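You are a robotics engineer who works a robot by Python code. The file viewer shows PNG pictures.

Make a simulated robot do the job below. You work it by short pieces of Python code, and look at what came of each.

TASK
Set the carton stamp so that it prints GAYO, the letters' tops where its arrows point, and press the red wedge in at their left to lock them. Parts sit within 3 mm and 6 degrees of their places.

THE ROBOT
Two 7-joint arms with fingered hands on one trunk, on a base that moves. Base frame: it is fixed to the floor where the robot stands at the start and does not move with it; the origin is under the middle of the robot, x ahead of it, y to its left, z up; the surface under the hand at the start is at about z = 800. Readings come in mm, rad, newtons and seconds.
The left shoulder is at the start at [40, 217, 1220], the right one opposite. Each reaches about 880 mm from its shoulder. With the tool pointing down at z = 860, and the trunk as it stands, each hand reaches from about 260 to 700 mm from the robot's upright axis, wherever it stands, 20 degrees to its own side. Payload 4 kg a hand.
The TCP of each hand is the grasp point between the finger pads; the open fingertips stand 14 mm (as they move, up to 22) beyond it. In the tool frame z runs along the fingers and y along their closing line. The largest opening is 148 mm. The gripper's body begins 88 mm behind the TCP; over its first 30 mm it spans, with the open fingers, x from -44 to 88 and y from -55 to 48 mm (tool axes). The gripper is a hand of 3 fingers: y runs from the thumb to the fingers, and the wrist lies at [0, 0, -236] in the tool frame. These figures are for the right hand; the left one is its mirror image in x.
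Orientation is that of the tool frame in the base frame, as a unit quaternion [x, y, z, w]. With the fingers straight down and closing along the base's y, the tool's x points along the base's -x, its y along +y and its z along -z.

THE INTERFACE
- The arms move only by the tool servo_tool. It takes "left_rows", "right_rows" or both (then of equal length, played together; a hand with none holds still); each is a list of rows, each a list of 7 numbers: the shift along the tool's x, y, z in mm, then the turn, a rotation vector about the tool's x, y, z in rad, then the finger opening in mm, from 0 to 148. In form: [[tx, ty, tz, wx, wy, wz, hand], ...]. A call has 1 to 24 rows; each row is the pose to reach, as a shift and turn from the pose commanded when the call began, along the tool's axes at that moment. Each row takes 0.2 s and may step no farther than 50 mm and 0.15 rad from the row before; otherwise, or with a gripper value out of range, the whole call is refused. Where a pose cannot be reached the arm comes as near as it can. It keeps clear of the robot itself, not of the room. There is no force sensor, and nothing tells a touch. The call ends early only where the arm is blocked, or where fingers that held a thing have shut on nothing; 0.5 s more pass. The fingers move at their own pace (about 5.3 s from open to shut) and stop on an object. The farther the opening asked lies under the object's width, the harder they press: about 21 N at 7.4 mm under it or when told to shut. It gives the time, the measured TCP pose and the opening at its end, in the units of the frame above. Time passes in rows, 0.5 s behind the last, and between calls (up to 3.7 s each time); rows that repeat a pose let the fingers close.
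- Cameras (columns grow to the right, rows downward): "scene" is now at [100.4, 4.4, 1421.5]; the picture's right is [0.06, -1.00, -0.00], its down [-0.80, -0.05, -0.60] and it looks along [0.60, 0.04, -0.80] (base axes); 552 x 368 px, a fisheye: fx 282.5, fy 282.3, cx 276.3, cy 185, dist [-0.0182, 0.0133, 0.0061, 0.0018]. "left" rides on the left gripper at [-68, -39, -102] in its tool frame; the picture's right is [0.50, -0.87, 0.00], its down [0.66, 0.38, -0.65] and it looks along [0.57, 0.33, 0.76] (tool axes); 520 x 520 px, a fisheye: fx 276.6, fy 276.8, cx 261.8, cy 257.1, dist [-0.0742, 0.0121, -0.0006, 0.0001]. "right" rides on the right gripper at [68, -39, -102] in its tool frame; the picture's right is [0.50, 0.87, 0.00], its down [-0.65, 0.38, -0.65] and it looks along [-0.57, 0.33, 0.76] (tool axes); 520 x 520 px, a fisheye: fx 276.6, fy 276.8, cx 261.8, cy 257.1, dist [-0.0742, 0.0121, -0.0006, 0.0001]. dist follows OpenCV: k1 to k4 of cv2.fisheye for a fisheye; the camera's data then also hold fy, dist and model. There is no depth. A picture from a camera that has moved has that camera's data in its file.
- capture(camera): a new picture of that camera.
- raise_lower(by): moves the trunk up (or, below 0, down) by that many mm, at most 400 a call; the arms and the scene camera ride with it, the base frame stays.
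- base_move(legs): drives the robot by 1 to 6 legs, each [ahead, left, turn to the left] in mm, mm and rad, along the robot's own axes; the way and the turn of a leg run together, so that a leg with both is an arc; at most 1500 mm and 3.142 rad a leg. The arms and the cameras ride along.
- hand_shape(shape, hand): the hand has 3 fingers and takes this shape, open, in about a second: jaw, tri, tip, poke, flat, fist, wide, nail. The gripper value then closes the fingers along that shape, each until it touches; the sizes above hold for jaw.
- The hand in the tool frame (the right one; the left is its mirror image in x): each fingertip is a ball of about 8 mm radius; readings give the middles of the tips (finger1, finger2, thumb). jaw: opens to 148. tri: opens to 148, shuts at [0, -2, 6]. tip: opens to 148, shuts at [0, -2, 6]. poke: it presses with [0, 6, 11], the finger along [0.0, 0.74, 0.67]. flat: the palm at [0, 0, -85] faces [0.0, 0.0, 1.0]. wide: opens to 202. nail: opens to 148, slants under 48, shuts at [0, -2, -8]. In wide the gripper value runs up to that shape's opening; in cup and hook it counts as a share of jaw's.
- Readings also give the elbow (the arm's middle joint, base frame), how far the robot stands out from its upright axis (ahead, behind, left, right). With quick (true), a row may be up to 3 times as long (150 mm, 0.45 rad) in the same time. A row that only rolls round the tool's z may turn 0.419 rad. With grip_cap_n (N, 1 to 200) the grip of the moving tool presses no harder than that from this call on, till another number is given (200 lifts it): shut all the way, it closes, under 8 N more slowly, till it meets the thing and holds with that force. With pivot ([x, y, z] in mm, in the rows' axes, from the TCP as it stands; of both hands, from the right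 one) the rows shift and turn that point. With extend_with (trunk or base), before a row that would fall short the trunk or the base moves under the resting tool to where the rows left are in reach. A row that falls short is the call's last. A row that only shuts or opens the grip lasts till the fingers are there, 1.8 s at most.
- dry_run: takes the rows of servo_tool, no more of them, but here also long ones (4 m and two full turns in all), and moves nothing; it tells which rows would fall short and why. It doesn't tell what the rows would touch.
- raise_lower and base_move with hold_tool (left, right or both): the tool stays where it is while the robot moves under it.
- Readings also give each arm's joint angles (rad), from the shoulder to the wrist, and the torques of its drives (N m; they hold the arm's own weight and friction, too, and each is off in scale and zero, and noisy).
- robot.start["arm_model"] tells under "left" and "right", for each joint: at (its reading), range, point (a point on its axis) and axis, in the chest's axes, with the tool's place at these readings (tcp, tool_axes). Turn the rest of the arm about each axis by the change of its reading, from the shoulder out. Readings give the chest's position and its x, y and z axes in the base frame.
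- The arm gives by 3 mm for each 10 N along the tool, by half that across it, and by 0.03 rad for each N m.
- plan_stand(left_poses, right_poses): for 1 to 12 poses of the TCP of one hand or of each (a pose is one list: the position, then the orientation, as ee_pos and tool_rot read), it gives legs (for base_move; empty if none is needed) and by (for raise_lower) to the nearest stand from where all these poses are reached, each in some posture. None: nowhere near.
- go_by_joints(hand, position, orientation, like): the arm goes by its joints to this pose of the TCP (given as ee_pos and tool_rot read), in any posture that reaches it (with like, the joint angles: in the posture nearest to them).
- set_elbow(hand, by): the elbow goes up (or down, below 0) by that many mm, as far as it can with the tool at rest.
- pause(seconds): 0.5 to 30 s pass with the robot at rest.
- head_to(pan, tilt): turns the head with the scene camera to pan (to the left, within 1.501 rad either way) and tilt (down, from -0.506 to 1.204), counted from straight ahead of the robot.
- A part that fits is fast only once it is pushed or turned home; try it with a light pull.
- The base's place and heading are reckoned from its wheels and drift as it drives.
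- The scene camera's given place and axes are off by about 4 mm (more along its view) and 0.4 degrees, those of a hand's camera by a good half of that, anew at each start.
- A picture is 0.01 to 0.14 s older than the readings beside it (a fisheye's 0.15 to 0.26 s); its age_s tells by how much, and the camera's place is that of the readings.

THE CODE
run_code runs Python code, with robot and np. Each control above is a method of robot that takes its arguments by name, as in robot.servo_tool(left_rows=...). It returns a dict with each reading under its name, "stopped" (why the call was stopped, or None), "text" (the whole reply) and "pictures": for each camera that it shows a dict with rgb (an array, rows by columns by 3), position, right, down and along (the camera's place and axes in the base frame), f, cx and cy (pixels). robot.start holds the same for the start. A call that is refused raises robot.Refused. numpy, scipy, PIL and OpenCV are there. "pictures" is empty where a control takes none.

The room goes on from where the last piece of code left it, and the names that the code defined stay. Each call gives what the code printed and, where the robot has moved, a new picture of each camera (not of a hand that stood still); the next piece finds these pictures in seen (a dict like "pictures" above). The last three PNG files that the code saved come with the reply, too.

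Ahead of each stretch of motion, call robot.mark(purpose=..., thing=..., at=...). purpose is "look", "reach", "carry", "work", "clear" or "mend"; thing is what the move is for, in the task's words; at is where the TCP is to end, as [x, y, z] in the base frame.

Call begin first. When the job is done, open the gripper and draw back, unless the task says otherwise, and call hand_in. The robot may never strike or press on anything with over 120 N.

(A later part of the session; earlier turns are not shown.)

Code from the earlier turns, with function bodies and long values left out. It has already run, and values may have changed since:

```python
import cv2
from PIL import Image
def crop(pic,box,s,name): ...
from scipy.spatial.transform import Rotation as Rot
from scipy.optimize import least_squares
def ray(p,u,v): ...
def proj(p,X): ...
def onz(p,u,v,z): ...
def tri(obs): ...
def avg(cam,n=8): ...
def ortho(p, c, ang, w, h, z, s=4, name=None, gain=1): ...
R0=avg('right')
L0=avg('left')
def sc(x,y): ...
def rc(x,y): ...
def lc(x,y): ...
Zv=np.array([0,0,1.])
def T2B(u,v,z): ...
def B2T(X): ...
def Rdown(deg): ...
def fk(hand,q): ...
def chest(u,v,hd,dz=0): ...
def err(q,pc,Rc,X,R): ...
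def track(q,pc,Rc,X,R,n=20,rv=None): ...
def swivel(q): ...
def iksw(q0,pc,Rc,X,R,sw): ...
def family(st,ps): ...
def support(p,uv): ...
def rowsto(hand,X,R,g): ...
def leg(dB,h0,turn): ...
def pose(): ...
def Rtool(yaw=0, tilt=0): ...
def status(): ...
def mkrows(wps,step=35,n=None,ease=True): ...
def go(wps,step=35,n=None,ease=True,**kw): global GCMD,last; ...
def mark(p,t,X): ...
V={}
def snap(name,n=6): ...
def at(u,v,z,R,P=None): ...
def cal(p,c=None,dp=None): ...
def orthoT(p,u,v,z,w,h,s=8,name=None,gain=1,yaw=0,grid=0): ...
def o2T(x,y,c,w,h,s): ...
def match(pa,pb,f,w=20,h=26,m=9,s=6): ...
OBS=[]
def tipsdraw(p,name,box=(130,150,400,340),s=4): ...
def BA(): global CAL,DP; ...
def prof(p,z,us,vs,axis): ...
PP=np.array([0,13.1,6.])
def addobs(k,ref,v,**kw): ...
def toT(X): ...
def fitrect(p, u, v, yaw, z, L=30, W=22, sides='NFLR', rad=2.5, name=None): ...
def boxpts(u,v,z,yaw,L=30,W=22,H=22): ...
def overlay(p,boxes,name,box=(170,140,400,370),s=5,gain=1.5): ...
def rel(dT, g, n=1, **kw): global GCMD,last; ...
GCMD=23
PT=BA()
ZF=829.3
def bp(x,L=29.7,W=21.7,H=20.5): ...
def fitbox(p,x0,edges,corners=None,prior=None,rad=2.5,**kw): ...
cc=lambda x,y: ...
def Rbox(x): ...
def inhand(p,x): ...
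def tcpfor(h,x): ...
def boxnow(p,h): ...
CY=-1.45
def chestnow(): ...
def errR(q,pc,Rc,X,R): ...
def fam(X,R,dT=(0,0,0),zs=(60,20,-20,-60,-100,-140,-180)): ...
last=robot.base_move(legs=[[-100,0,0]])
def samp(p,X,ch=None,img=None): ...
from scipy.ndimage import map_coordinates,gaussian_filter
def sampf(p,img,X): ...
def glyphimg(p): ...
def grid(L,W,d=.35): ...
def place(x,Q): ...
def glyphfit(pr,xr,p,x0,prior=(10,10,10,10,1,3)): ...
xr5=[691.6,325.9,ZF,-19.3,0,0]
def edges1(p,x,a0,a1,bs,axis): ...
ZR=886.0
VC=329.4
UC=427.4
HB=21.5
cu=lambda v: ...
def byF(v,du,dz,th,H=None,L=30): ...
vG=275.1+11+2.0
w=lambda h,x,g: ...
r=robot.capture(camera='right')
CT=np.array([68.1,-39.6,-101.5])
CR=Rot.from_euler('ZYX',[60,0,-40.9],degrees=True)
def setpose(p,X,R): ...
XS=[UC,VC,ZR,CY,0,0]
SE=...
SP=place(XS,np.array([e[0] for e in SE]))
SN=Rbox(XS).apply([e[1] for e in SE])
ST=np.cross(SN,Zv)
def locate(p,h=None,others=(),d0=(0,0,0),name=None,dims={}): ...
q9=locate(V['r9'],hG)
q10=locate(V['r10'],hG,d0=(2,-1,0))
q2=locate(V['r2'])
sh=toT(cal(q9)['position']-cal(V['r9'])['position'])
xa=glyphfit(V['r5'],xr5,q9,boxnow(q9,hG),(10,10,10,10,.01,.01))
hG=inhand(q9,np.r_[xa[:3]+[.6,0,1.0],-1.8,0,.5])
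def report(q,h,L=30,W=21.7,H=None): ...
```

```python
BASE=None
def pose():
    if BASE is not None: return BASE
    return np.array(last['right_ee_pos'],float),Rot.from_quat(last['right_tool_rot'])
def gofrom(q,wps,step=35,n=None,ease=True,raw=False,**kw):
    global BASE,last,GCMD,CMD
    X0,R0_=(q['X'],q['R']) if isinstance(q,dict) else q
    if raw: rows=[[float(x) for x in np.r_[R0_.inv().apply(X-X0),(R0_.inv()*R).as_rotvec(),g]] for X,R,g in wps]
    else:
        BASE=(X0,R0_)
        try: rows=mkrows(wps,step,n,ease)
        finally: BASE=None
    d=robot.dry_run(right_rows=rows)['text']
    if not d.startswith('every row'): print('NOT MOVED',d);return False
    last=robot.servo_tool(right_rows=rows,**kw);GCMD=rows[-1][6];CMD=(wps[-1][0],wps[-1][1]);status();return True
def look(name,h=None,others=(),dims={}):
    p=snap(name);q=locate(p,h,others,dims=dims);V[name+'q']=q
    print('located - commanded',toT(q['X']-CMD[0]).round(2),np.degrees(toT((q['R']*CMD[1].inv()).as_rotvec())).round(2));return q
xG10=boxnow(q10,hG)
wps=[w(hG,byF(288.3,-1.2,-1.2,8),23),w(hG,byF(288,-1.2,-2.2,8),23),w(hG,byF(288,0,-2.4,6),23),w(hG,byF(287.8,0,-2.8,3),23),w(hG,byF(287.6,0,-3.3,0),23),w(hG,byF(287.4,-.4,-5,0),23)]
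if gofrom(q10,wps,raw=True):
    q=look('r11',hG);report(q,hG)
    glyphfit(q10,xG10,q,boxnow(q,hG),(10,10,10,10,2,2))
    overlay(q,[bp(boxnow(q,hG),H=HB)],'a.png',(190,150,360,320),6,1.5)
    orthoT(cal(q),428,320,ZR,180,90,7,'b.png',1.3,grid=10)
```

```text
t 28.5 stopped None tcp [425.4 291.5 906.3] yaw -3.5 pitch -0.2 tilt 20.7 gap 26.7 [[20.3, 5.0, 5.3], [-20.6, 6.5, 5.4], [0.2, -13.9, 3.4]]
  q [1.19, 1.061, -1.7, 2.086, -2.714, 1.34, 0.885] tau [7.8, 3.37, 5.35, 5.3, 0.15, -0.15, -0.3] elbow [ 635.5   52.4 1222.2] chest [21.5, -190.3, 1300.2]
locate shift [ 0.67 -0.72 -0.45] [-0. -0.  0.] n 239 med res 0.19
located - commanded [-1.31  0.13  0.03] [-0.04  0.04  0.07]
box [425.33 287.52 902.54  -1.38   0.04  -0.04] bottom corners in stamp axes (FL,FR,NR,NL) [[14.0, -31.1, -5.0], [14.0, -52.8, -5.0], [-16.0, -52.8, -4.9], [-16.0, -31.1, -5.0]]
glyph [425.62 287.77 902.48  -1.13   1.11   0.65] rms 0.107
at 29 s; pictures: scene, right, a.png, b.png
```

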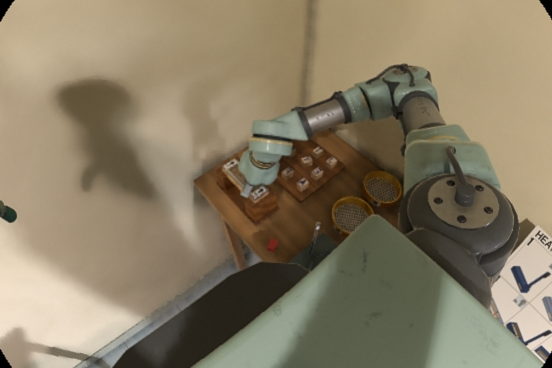

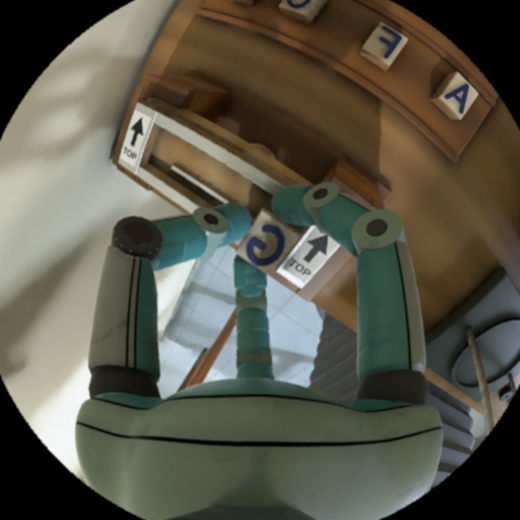

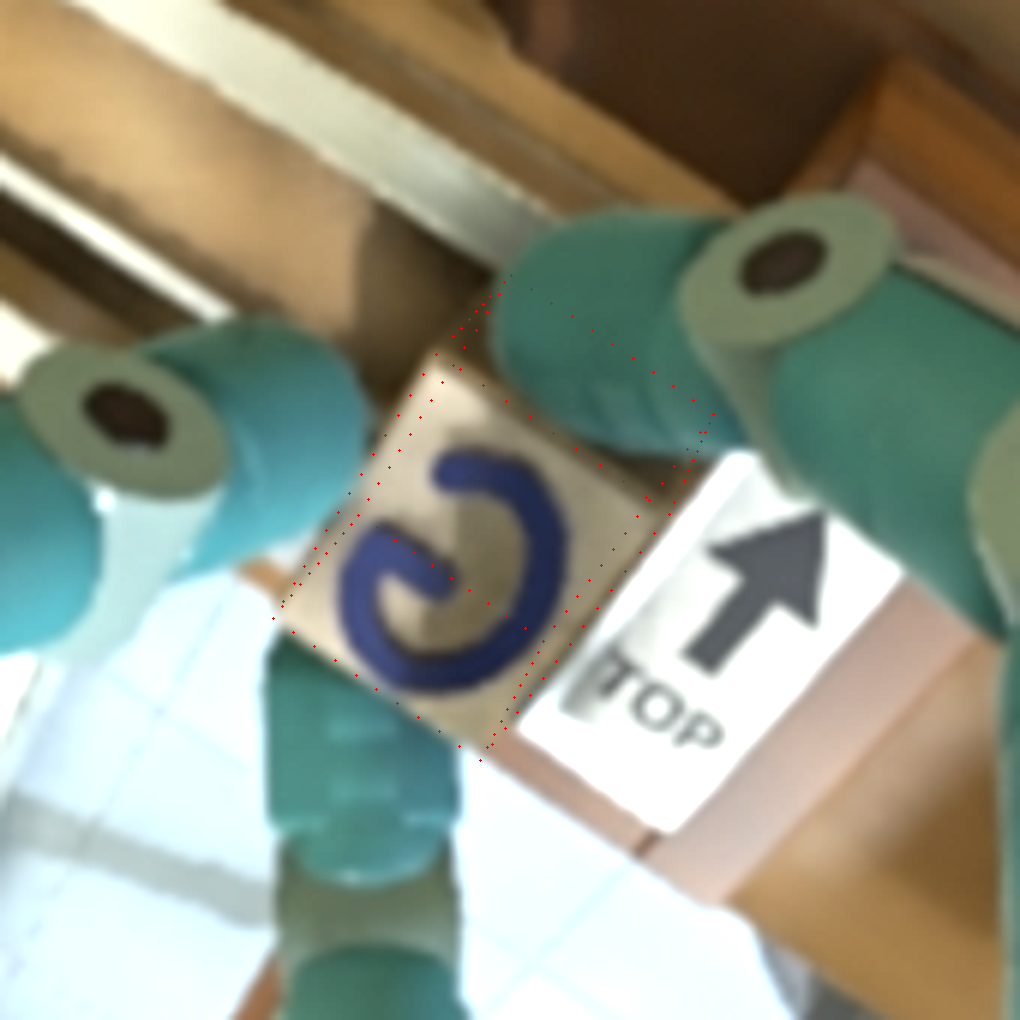

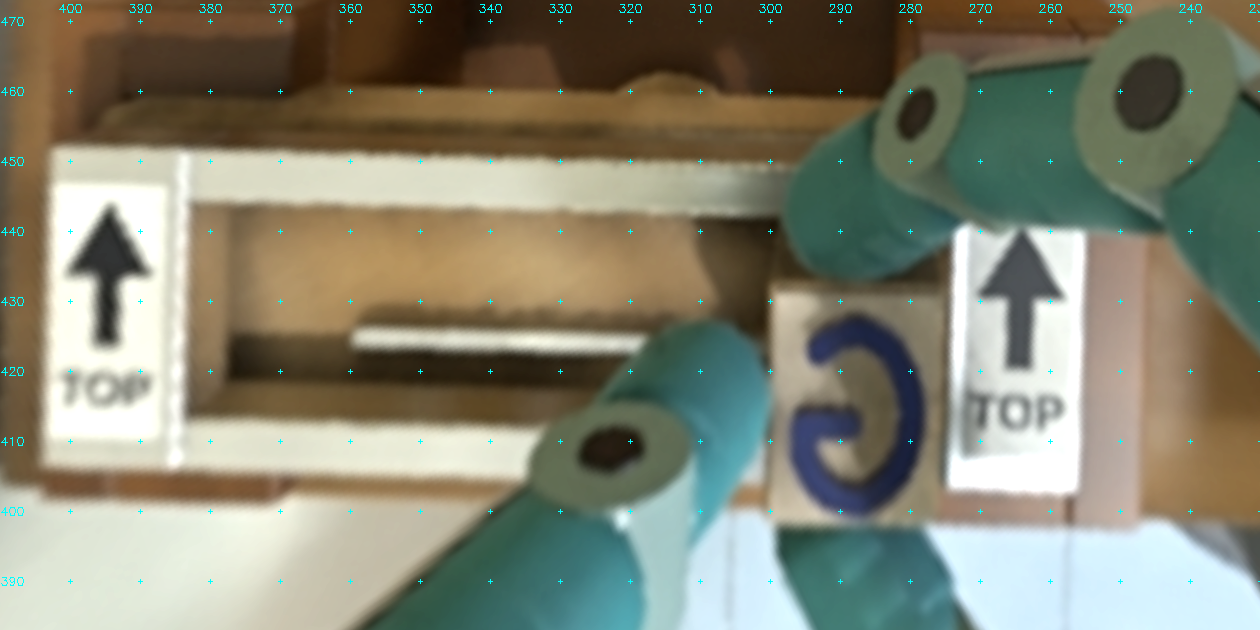

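```python
X,R=q['X'],q['R']
X1=X+T2B(.6,-1.6,-3.8)
gofrom(q,[(X+T2B(.5,-1.2,-1.8),R,23),(X1,R,23)],raw=True)
mark('clear','letter G',X1+Zv*28)
gofrom(CMD,[(X1,R,34),(X1+Zv*2,R,40),(X1+Zv*5,R,46),(X1+Zv*14,R,50),(X1+Zv*28,R,50)],raw=True)
q=look('r12',None,[[cu(286),286,897.5,CY,0,0]])
xG=glyphfit(V['r5'],xr5,q,[cu(286),286,897,CY,0,0],(10,10,10,10,1,1))
overlay(q,[bp(xG,H=11)],'a.png',(190,130,360,300),6,1.5)
orthoT(cal(q),428,320,ZR,180,90,7,'b.png',1.3,grid=10)
crop(avg('scene'),(205,140,305,240),9,'c.png')
```

```text
t 29.5 stopped None tcp [423.9 290.7 905.1] yaw -3.3 pitch -0.3 tilt 20.8 gap 26.8 [[20.1, 3.8, 4.1], [-20.8, 3.3, 4.0], [0.0, -13.4, 2.3]]
  q [1.183, 1.063, -1.698, 2.086, -2.719, 1.333, 0.888] tau [5.48, 3.82, 3.72, 4.09, 0.29, 0.14, -0.25] elbow [ 635.6   52.8 1222.2] chest [21.8, -190.5, 1301.5]
t 31.8 stopped None tcp [426.5 290.4 928.8] yaw -3.3 pitch -0.1 tilt 20.6 gap 51.0 [[29.3, 16.1, 6.3], [-29.0, 16.7, 5.8], [-0.5, -33.3, 5.5]]
  q [1.232, 1.086, -1.682, 2.131, -2.683, 1.391, 0.853] tau [8.5, 3.89, 6.41, 5.05, -0.05, -0.2, -0.3] elbow [ 639.1   54.  1233.5] chest [21.6, -189.3, 1300.9]
locate shift [ 0.42 -1.18 -1.22] [ 0.   -0.01  0.  ] n 252 med res 0.1
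located - commanded [ 0.44 -0.89 -1.89] [-0.15 -0.03  0.02]
glyph [427.25 288.24 900.7   -3.27  -3.03   0.25] rms 0.223
at 32 s; pictures: scene, right, a.png, b.png, c.png
```

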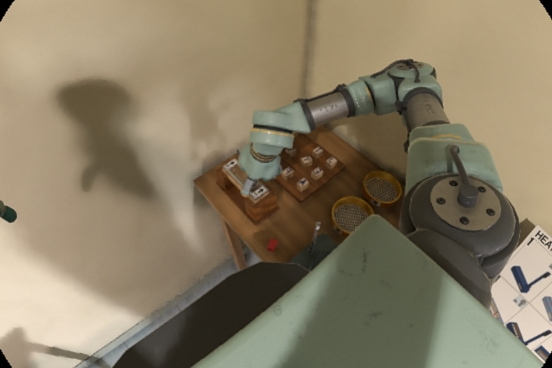

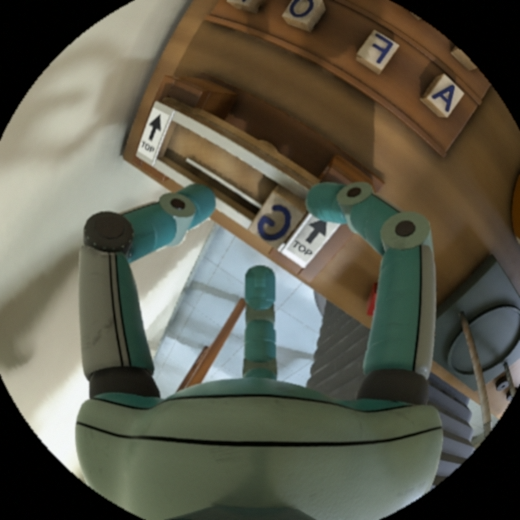

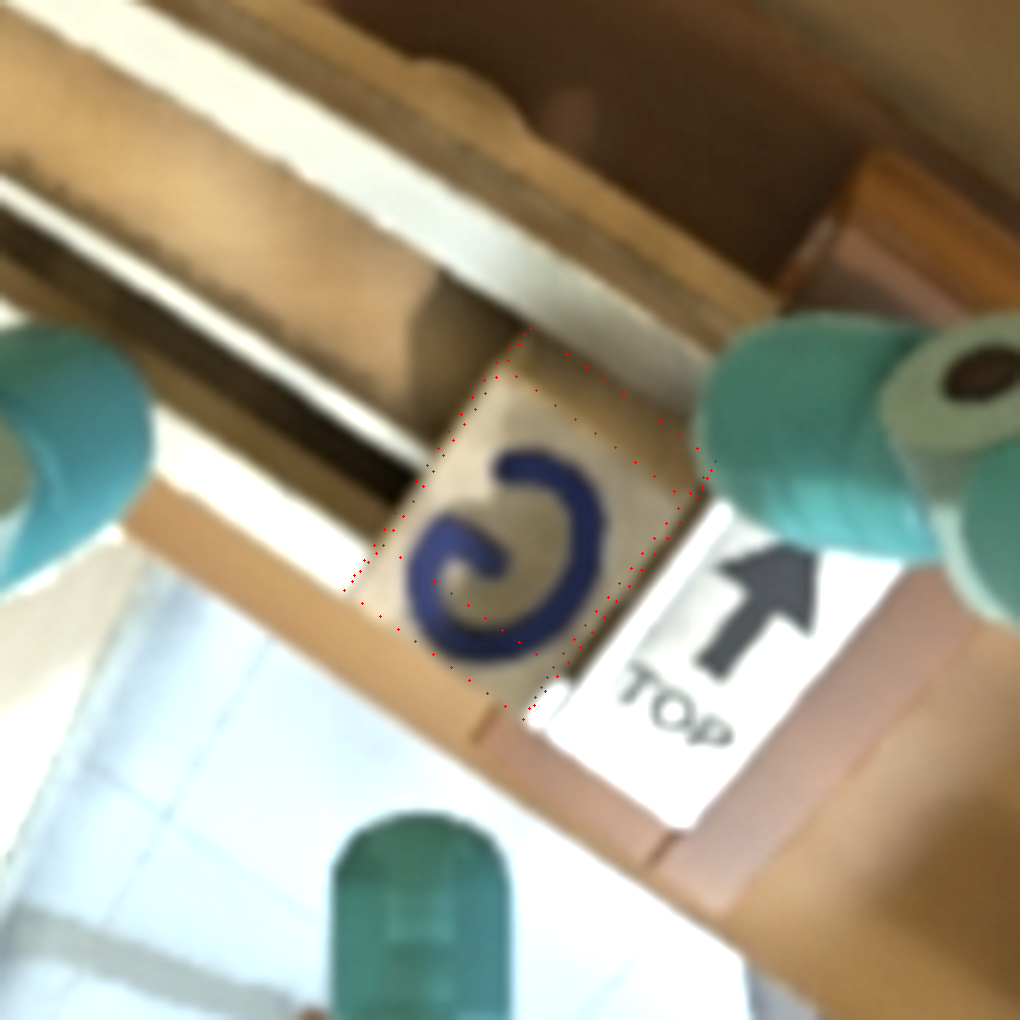

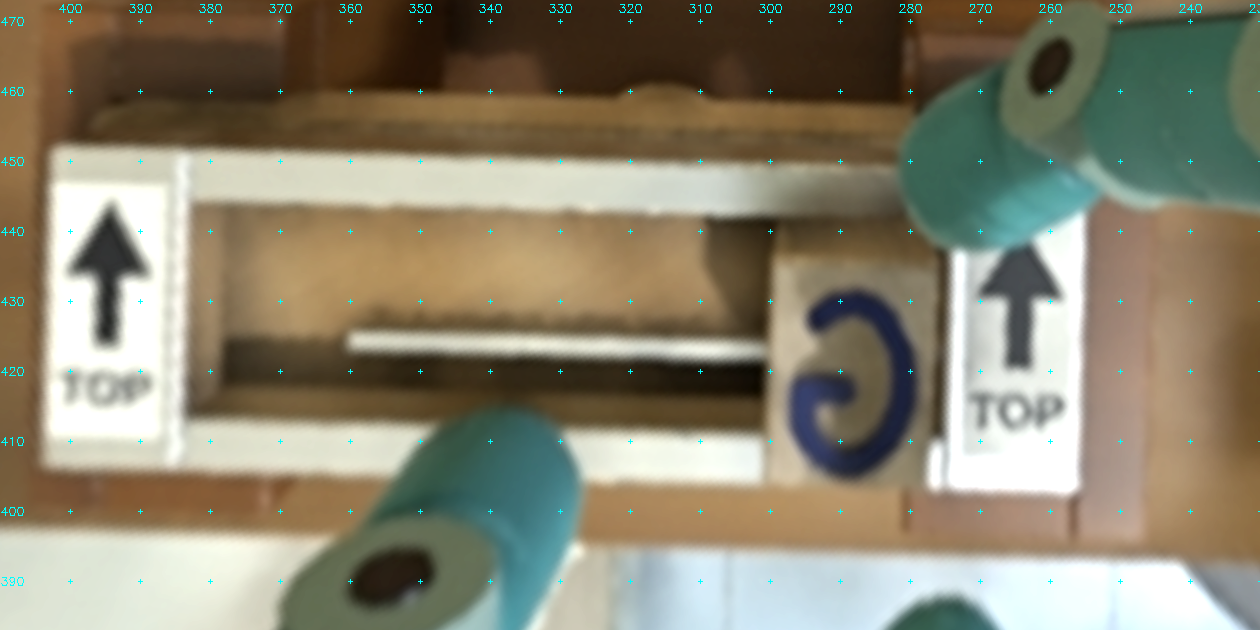

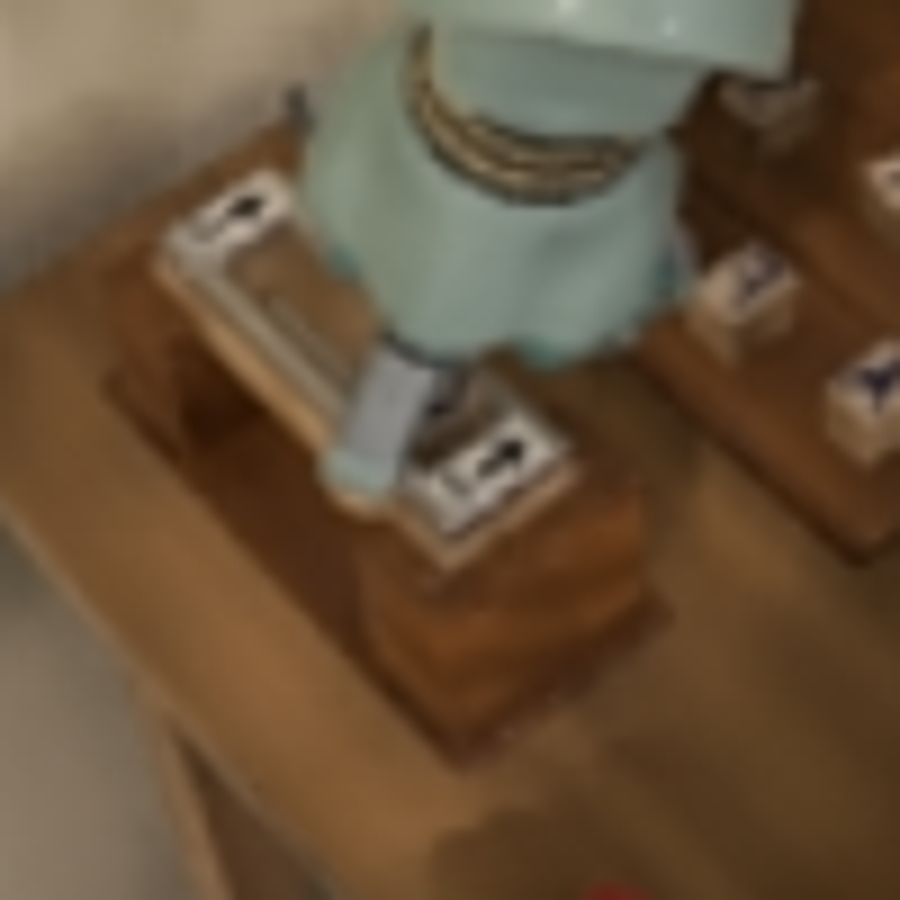

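```python
ZF2=828.2
a=fitrect(q,567,234.5,-2.2,ZF2,L=29.6,W=21.6)
def goto_letter(q,a,name,via):
    Rg=Rtool(a[2],25);Xg=at(a[0],a[1],ZF2-3.5,Rg)
    mark('reach','letter '+name,Xg)
    return gofrom(q,via+[(Xg+Zv*32,Rg,50),(Xg,Rg,50)],step=24)
Rg=Rtool(a[2],25)
if goto_letter(q,a,'A',[(at(520,255,905,Rg),Rtool(a[2],24),50)]):
    p=snap('r13');xA=fitrect(p,*a,ZF2,L=29.6,W=21.6)
    print('pinch',B2T(p['position']-p['R'].apply(CT)+p['R'].apply(PP)),'cmd',B2T(CMD[0]))
    overlay(p,[bp([xA[0],xA[1],ZF2,xA[2],0,0])],'a.png',(190,150,360,320),6,1.5)
```

```text
rect [567.22 234.44  -3.07] {'N': 0.44, 'F': 0.31, 'L': 0.08, 'R': 0.08}
t 34.1 stopped None tcp [568.4 245.3 839.9] yaw -2.9 pitch -0.0 tilt 24.9 gap 50.6 [[28.2, 17.0, 5.6], [-29.0, 16.7, 5.8], [-0.5, -33.3, 5.5]]
  q [0.976, 1.328, -1.737, 1.885, -2.688, 0.759, 0.89] tau [5.01, 8.08, 5.59, 4.73, -0.15, -0.21, -0.19] elbow [ 677.7  -38.9 1232. ] chest [23.1, -190.1, 1300.7]
rect [564.51 234.62  -2.63] {'N': -0.06, 'F': -0.09, 'L': 0.1, 'R': 0.06}
pinch [567.7 235.4 828. ] cmd [567.7 243.8 835.7]
at 34 s; pictures: scene, right, a.png
```

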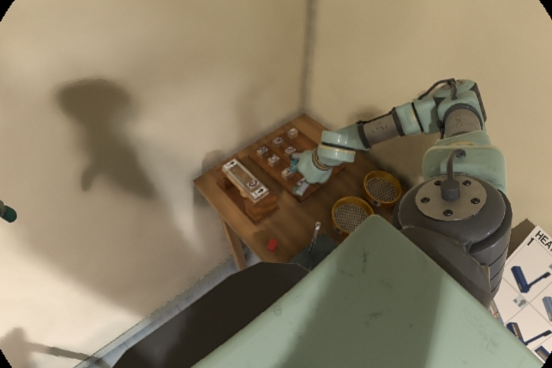

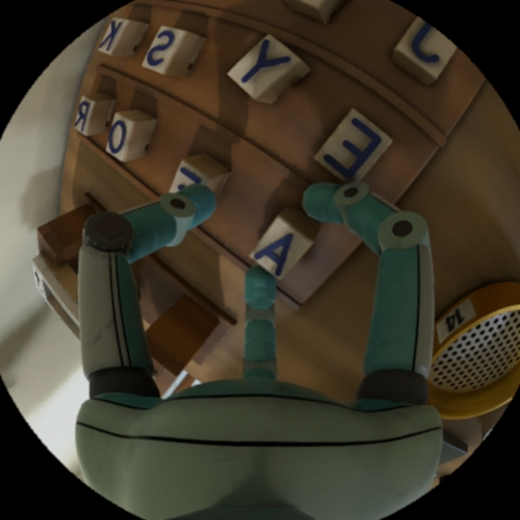

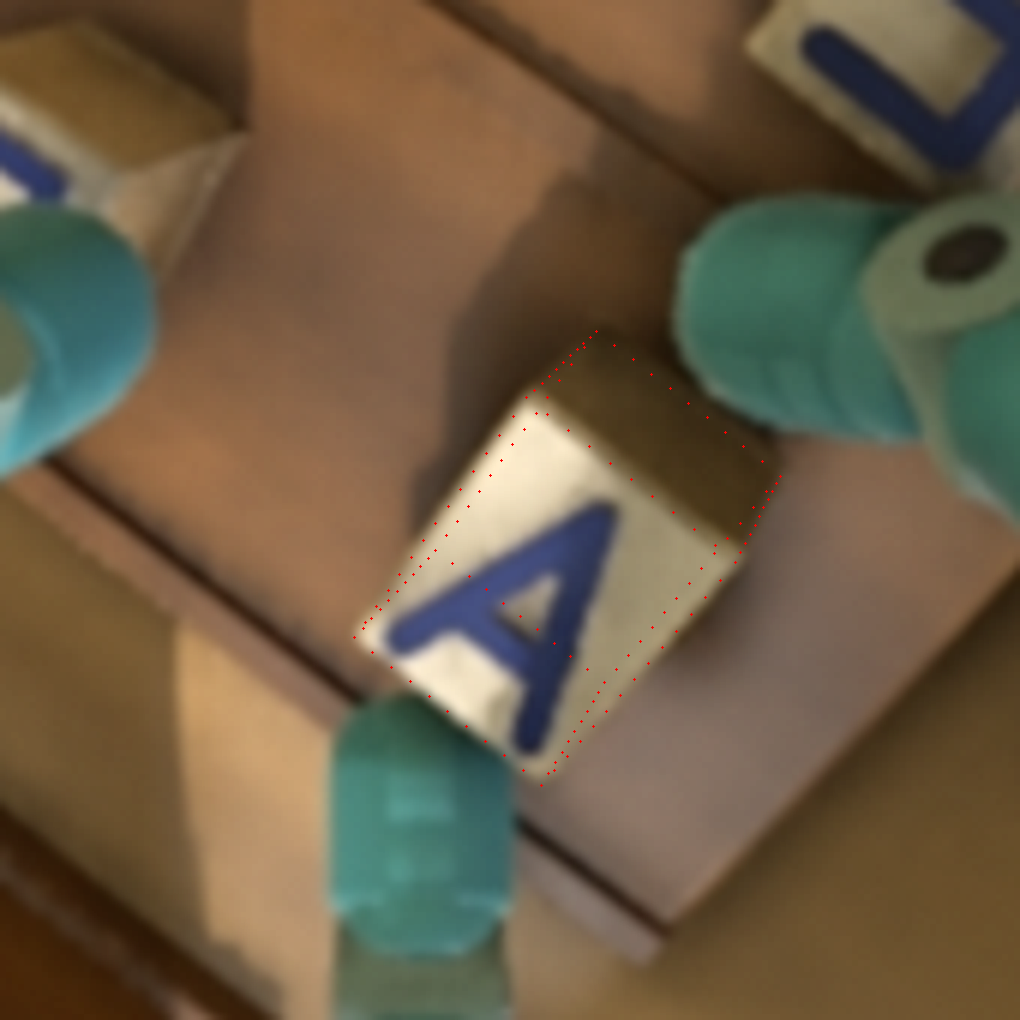

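```python
REF={'A':'r2','F':'r2','O':'r2','R':'r2','K':'r3','L':'r3','S':'r3','Y':'r3'}
def resect(p,ks):
    M=Rot.from_matrix(np.stack([p['right'],p['down'],p['along']],1))*CR.inv()
    R=Rot.from_rotvec((M*p['R'].inv()).as_rotvec()/2)*p['R'];X=(p['X']+p['position']-R.apply(CT))/2
    q=setpose(p,X,R);ob=[]
    for k in ks:
        uv0=[o[2] for o in OBS if o[0]==k and o[1]==REF[k]][0]
        uv,mx,d=match(V[REF[k]],q,toT(onz(cal(V[REF[k]]),*uv0,PT[k][2])),w=18,h=25,m=6)
        if mx>.75: ob.append((k,uv))
    mk=lambda d:setpose(p,X+d[:3],Rot.from_rotvec(d[3:])*R)
    s=least_squares(lambda d:np.r_[np.concatenate([(proj(cal(mk(d)),T2B(*PT[k]))-uv)/.5 for k,uv in ob]),d[:3]/2.5,d[3:]/.002],np.zeros(6),x_scale=[1,1,1,.01,.01,.01],loss='soft_l1')
    print('resect',[k for k,_ in ob],toT(s.x[:3]).round(1),'res',(s.fun[:-6]*.5).round(1))
    return mk(s.x)
def pinchrel(q,x): return (toT(q['X']+q['R'].apply(PP))-[x[0],x[1],ZF]).round(1)
q5=resect(V['r5'],'SYO');x=fitrect(q5,691.6,325.9,-19.3,ZF,L=29.7,W=21.8);print('G r5',pinchrel(q5,x))
q6=resect(V['r6'],'SYOL');print('G r6',pinchrel(q6,x))
q13=resect(V['r13'],'AYSOR');xA=fitrect(q13,*xA,ZF,L=29.7,W=21.8);print('A',pinchrel(q13,xA))
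```

```text
resect ['S', 'Y', 'O'] [0.9 1.5 0.5] res [-0.3  0.1  0.1 -0.2  0.1  0. ]
rect [691.17 326.93 -19.53] {'N': -0.13, 'F': -0.47, 'L': 0.1, 'R': 0.1}
G r5 [ 2.9  1.8 -2.5]
resect ['S', 'Y', 'O', 'L'] [-0.1  0.4  0.4] res [-0.1  0.1  0.1 -0.1  0.  -0.  -0.   0.1]
G r6 [ 2.1 -0.7 -3. ]
resect ['A', 'Y', 'S', 'O', 'R'] [ 1.  -1.6 -0.5] res [-0.4  0.1  0.4 -0.1  0.2  0.2 -0.2 -0.2  0.   0. ]
rect [566.31 233.31  -2.49] {'N': -0.27, 'F': -0.33, 'L': -0.08, 'R': -0.17}
A [ 2.5  0.8 -1.3]
at 34 s; pictures: none, as the robot has not moved
```

```python
def grab(q,x,name):
    X,R=q['X'],q['R'];X1=X+T2B(*(np.array([0.1,-1.0,-3.5])-pinchrel(q,x)))
    mark('reach','letter '+name,X1)
    gofrom(q,[((X+X1)/2,R,46),(X1,R,40),(X1,R,29),(X1,R,23),(X1,R,23)],raw=True)
    mark('carry','letter '+name,X1+Zv*40)
    gofrom(CMD,[(X1+Zv*h,R,23) for h in (3,10,24,40)],raw=True)
    return X1
def asbox(x): return np.array([x[0],x[1],ZF,x[2],0,0])
def held(p,qr,xr):
    q=setpose(p,*CMD);t=np.array(p['tips']);m=toT(q['X']+q['R'].apply(t[:2].mean(0)));d=toT(q['R'].apply(t[0]-t[1]))
    print('finger mid',m.round(1),'yaw %.1f'%np.degrees(np.arctan2(d[1],d[0])))
    x=glyphfit(qr,xr,q,[m[0]+.8,m[1]-1,m[2]+2.5,xr[3]+1,0,2],(10,10,10,10,.05,.05))
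    xb=glyphfit(qr,xr,q,x,(10,10,10,10,3,5))
    return q,x,xb
grab(q13,xA,'A')
p=snap('r14');q14,x,xb=held(p,q13,asbox(xA))
overlay(q14,[bp(x,H=HB),bp(xb,H=HB)],'a.png',(215,180,335,300),9,1.7)
```

```text
t 36.6 stopped None tcp [565.3 243.  835.6] yaw -2.9 pitch 0.0 tilt 24.8 gap 31.2 [[20.9, 8.2, 4.6], [-20.9, 7.2, 3.8], [0.6, -13.9, 1.6]]
  q [0.962, 1.321, -1.735, 1.888, -2.712, 0.763, 0.911] tau [5.55, 8.64, 5.45, 4.35, -0.06, -0.33, -0.25] elbow [ 678.1  -39.2 1233.2] chest [23.0, -190.0, 1300.7]
t 37.9 stopped None tcp [564.2 241.6 874.9] yaw -2.7 pitch 0.0 tilt 24.9 gap 31.2 [[20.9, 8.2, 4.6], [-20.9, 7.2, 3.8], [0.6, -13.9, 1.6]]
  q [1.03, 1.388, -1.709, 1.979, -2.637, 0.848, 0.808] tau [5.71, 8.14, 5.9, 4.54, 0.0, -0.26, -0.28] elbow [ 682.7  -55.1 1249.2] chest [22.8, -190.2, 1300.7]
finger mid [566.6 236.4 869.7] yaw -3.7
glyph [567.54 238.43 875.48  -3.09  -0.01   2.01] rms 0.138
glyph [568.1  238.42 876.43  -3.29  -1.33   3.68] rms 0.132
at 38 s; pictures: scene, right, a.png
```

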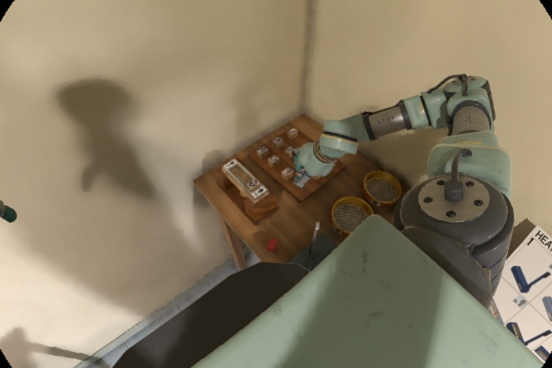

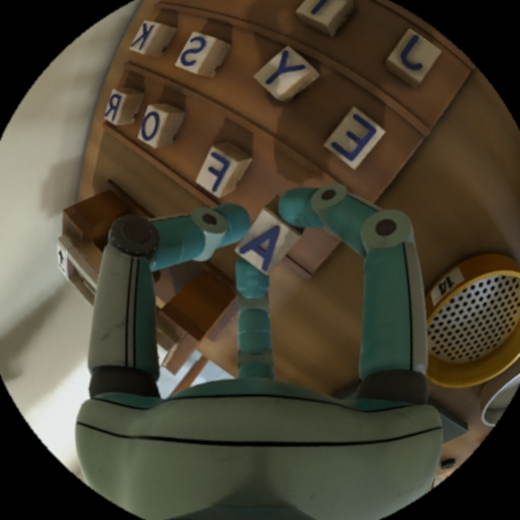

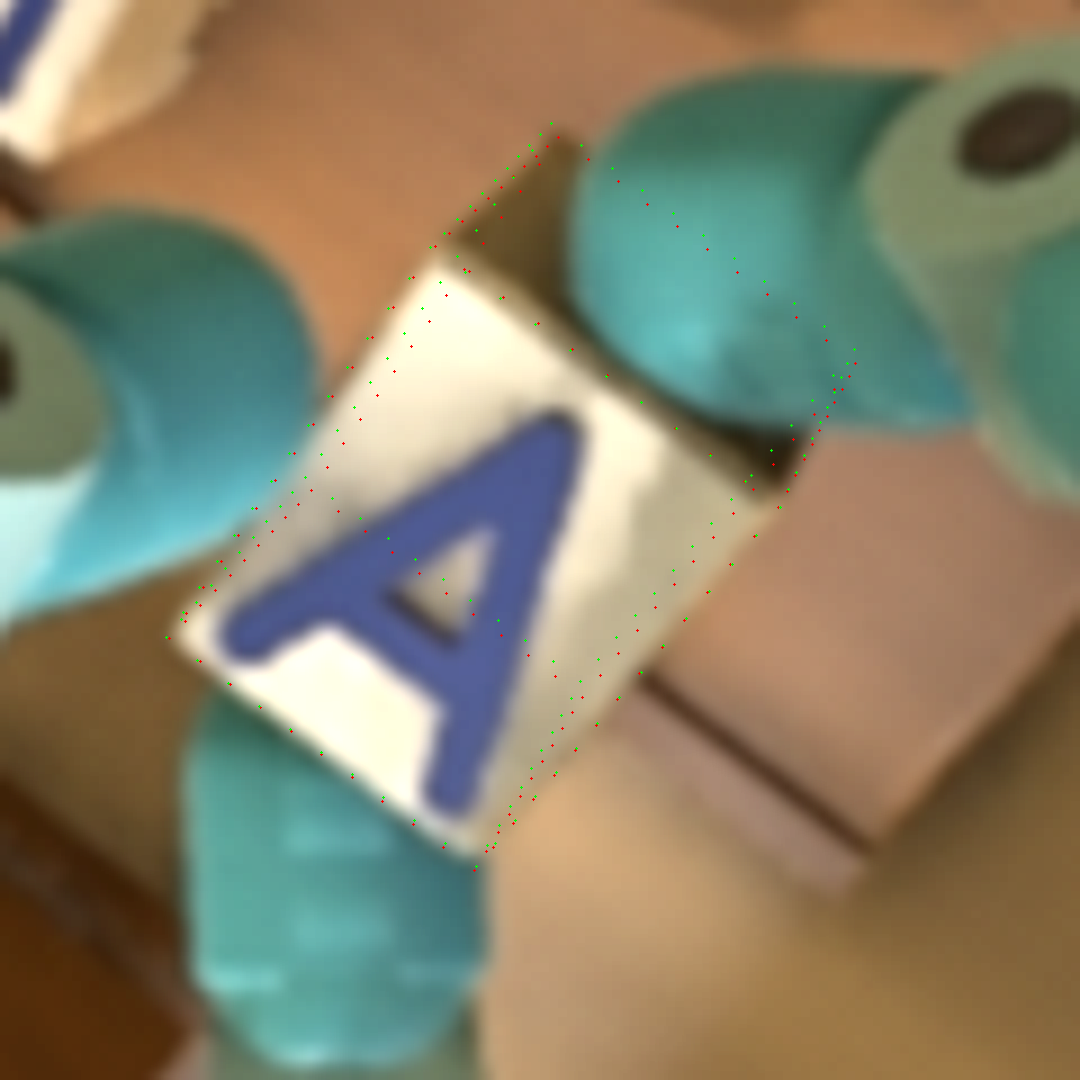

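```python
HB=22.0
hA=inhand(q14,[567.3,238.4,875.1,-3.1,0,2.5])
def carry(h,v,name,q0):
    x0=boxnow(q0,h);xe=byF(v,-2.0,4.5,7)
    xm=(x0+xe)/2;xm[0]=min(x0[0]-25,520);xm[2]=930
    x2=byF(v+1,2,22,7)
    mark('carry','letter '+name,tcpfor(h,byF(v-3,-.7,-8,0))[0])
    return gofrom(q0,[w(h,xm,23),w(h,x2,23),w(h,xe,23)],step=20)
def show(q,h,others=(),**kw):
    overlay(q,[bp(boxnow(q,h),**(kw or {'H':HB}))] if h is not None else [],'a.png',(190,140,370,320),6,1.3)
    orthoT(cal(q),428,328,ZR,180,90,7,'b.png',1.2,grid=10)
SET=[[cu(288),288.2,898.7,CY,0,0]]
if carry(hA,313.3,'A',q14):
    q=look('r15',hA,SET);report(q,hA);glyphfit(q14,boxnow(q14,hA),q,boxnow(q,hA),(10,10,10,10,.3,.3));show(q,hA)
```

```text
t 40.5 stopped None tcp [425.3 315.6 913.6] yaw -1.4 pitch -6.9 tilt 22.3 gap 31.2 [[20.9, 8.2, 4.6], [-20.9, 7.2, 3.8], [0.6, -13.9, 1.6]]
  q [1.175, 1.098, -1.639, 2.005, -2.545, 1.136, 0.819] tau [7.98, 3.96, 6.6, 4.52, -0.15, -0.47, -0.22] elbow [ 642.1   44.6 1223.6] chest [22.3, -189.2, 1299.7]
locate shift [ 0.87 -0.06 -0.2 ] [-0.   -0.   -0.01] n 198 med res 0.2
located - commanded [-1.79 -1.32 -2.  ] [-0.02 -0.26 -0.14]
box [426.69 311.94 912.16  -1.59   6.74  -0.01] bottom corners in stamp axes (FL,FR,NR,NL) [[12.1, -6.7, 2.6], [12.0, -28.4, 2.6], [-17.8, -28.3, 6.1], [-17.7, -6.6, 6.1]]
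glyph [425.75 311.96 911.05  -1.83   6.67   0.01] rms 0.115
at 40 s; pictures: scene, right, a.png, b.png
```

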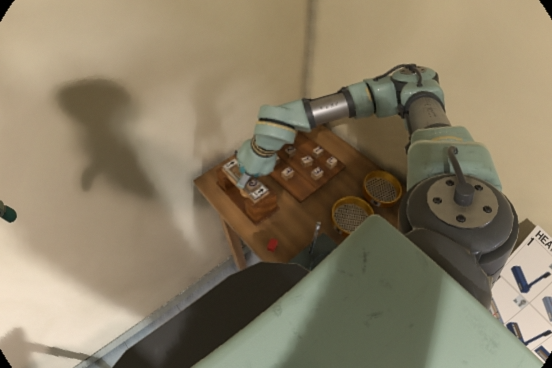

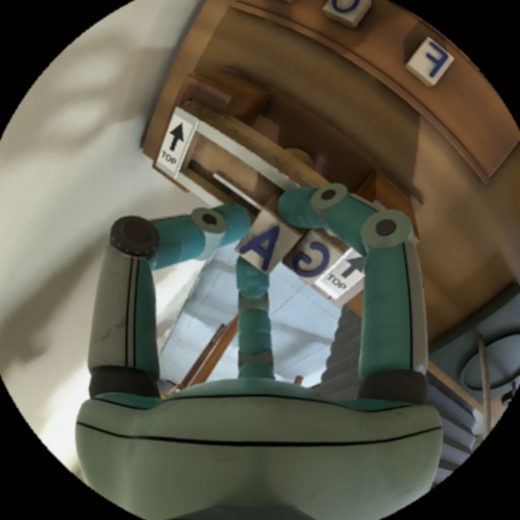

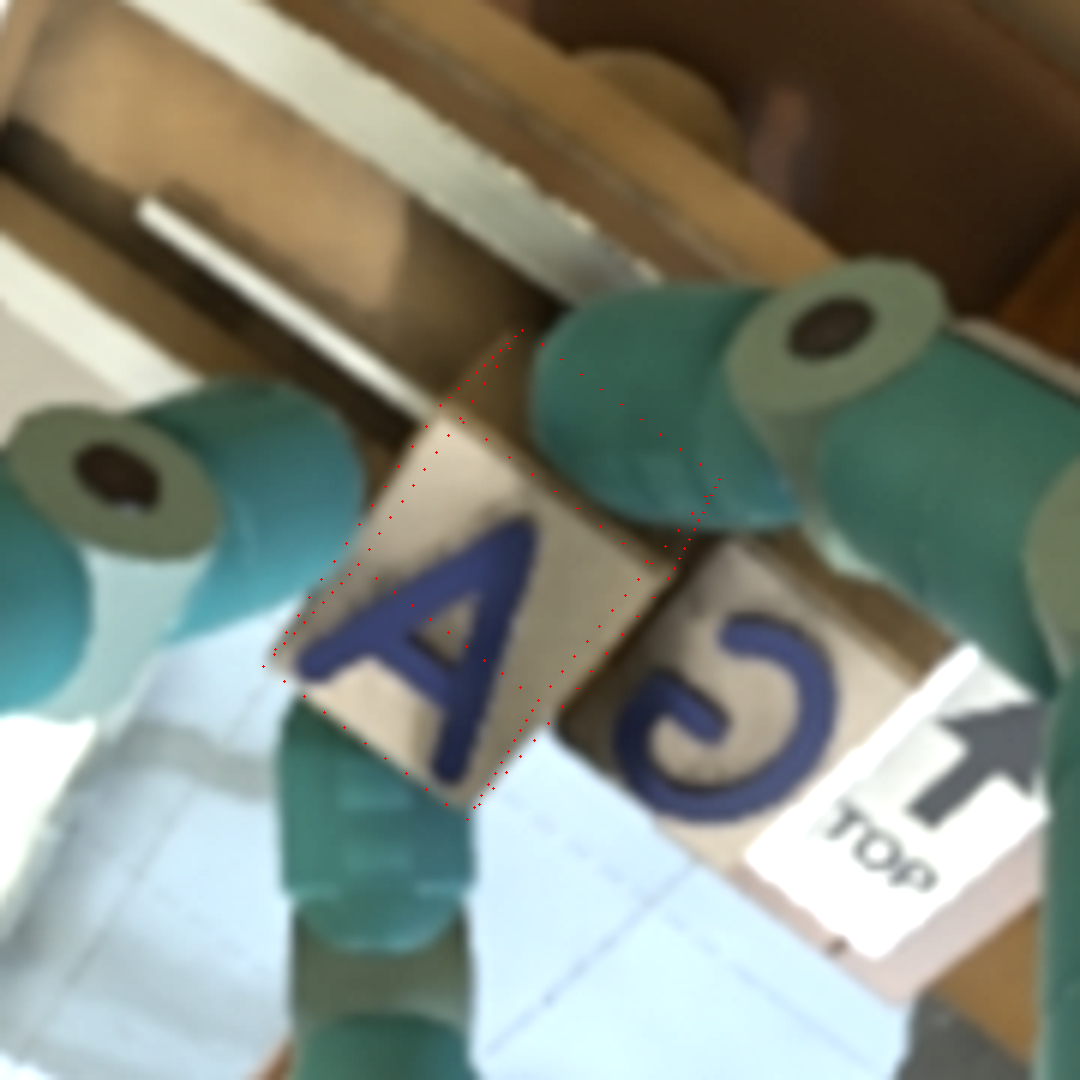

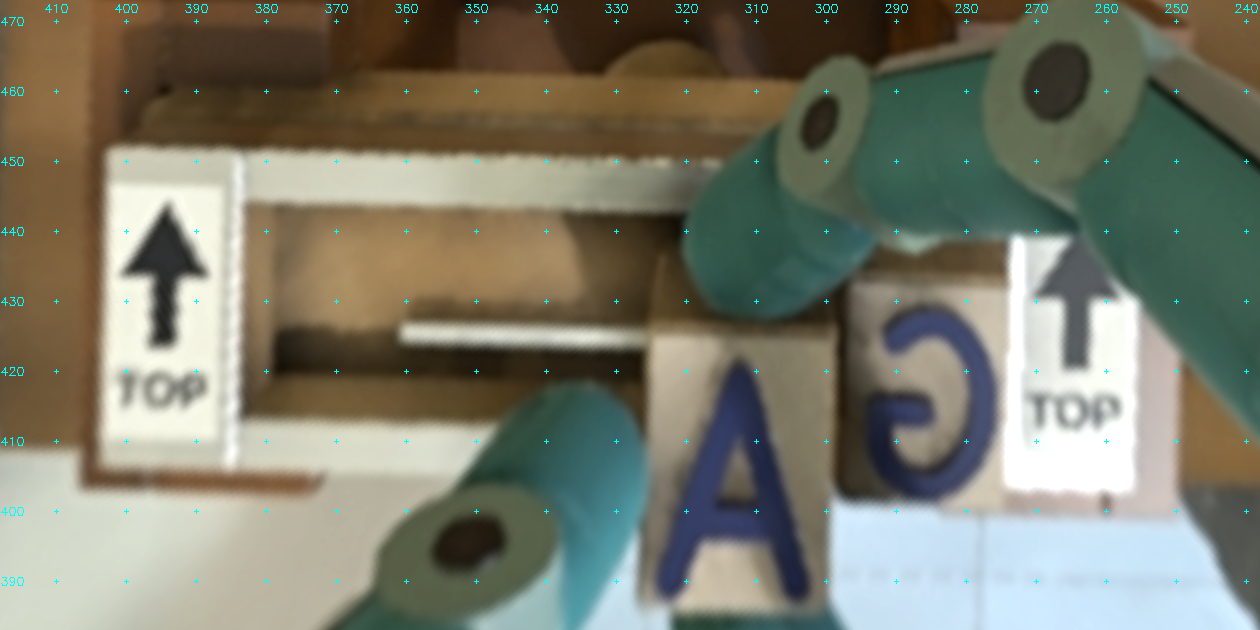

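```python
hA=inhand(q,[426.0,311.95,911.4,-1.7,6.7,0])
def tipin(q,h,v0,v1):
    return gofrom(q,[w(h,byF(v0,-2.0,0,7),23),w(h,byF(v0,-1.4,-1.9,7),23),w(h,byF(v0,.1,-2.2,6),23),w(h,byF(v0,.3,-2.7,3),23),w(h,byF(v0,.4,-3.3,0),23),w(h,byF(v0-.5,0,-5,0),23),w(h,byF((v0+v1)/2,0,-6,0),23),w(h,byF(v1,0,-6.5,0),23)],raw=True)
qp=q
if tipin(q,hA,311.8,307.8):
    q=look('r16',hA,SET);report(q,hA);glyphfit(qp,boxnow(qp,hA),q,boxnow(q,hA),(10,10,10,10,2,2));show(q,hA)
    glyphfit(V['r5'],xr5,q,[cu(286),286.5,898.7,CY,0,0],(10,10,10,10,.05,.05))
```

```text
t 42.4 stopped None tcp [427.  314.  905.2] yaw -1.1 pitch -0.4 tilt 22.7 gap 31.0 [[20.1, 6.9, 4.0], [-21.3, 5.4, 3.6], [0.6, -13.9, 1.6]]
  q [1.187, 1.047, -1.682, 2.026, -2.697, 1.278, 0.84] tau [6.76, 5.12, 4.83, 4.93, 0.16, 0.19, -0.21] elbow [ 632.4   60.4 1219.7] chest [21.3, -188.9, 1300.5]
locate shift [ 0.39 -0.21 -1.1 ] [ 0. -0. -0.] n 197 med res 0.2
located - commanded [-0.69  2.93  0.73] [0.37 0.16 0.09]
box [426.86 310.72 902.21  -1.36   0.17   0.37] bottom corners in stamp axes (FL,FR,NR,NL) [[14.9, -7.7, -5.8], [14.9, -29.4, -5.9], [-15.1, -29.4, -5.8], [-15.1, -7.7, -5.7]]
glyph [426.34 311.17 902.1   -0.95   1.52   1.02] rms 0.09
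glyph [426.54 288.27 899.34  -1.91  -0.01   0.  ] rms 0.19
at 42 s; pictures: scene, right, a.png, b.png
```

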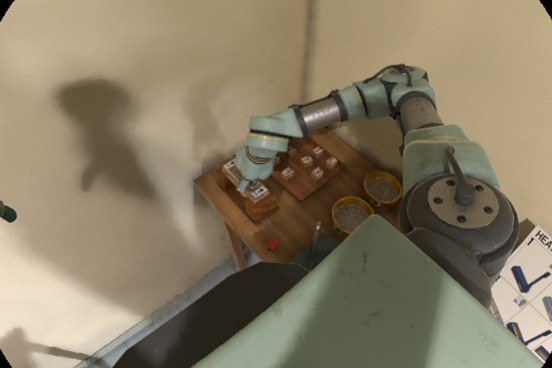

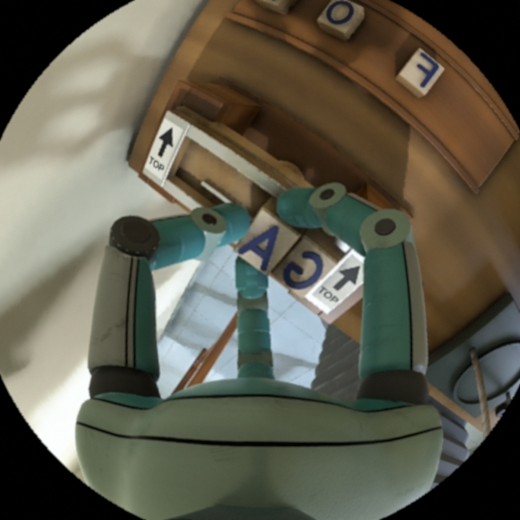

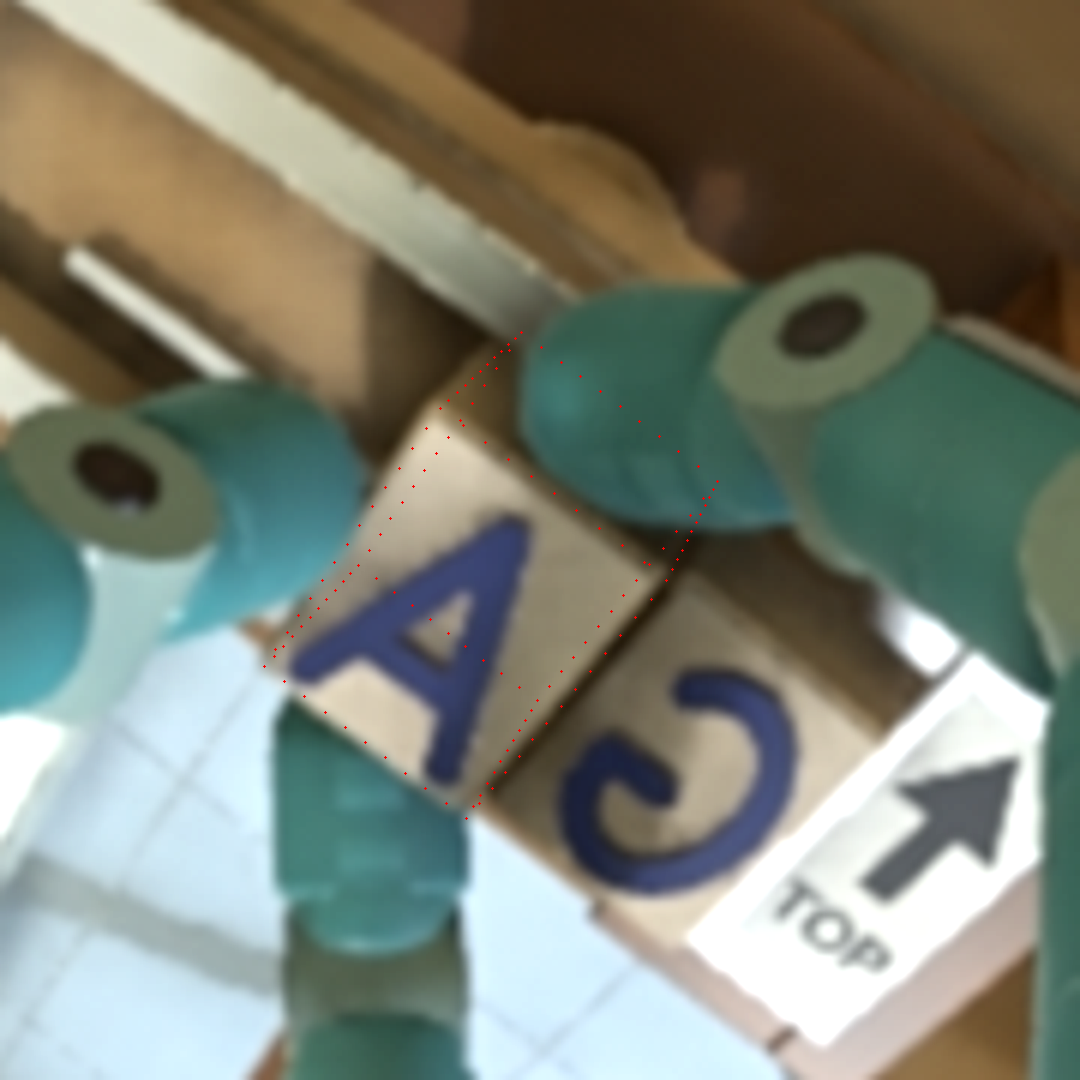

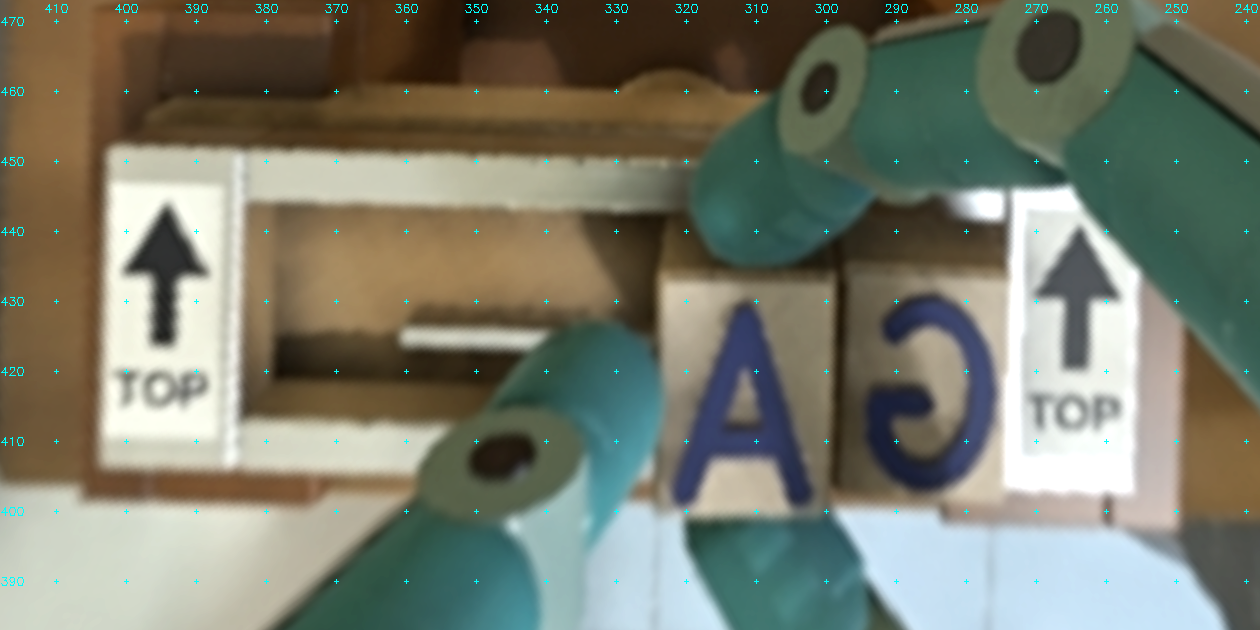

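```python
def gam(im,k=160,g=.6): return np.clip((im/k)**g*255,0,255).astype(np.uint8)
ims=[gam(orthoT(c,426,v,z,36,54,10,None,1)) for c,v,z in [(L0,293,889),(cal(V['r1']),280,887.1),(cal(q2),282,ZR),(cal(q10),282,ZR),(cal(V['r12q']),282,ZR),(cal(V['r11q']),282,ZR)]]
Image.fromarray(np.vstack([np.hstack(ims[:3]),np.hstack(ims[3:])])).save('a.png')
Image.fromarray(gam(orthoT(cal(q),426,298,899,64,54,18,None,1,grid=5),220,.8)).save('b.png')
ims=[gam(orthoT(c,u,v,z,50,50,10,None,1),200,.7) for c,u,v,z in [(L0,368,166,817),(cal(V['r1']),372,155,817),(cal(V['r2']),376,160,817),(cal(R0),368,160,817)]]
Image.fromarray(np.vstack([np.hstack(ims[:2]),np.hstack(ims[2:])])).save('c.png')
```

```text
at 42 s; pictures: a.png, b.png, c.png
```

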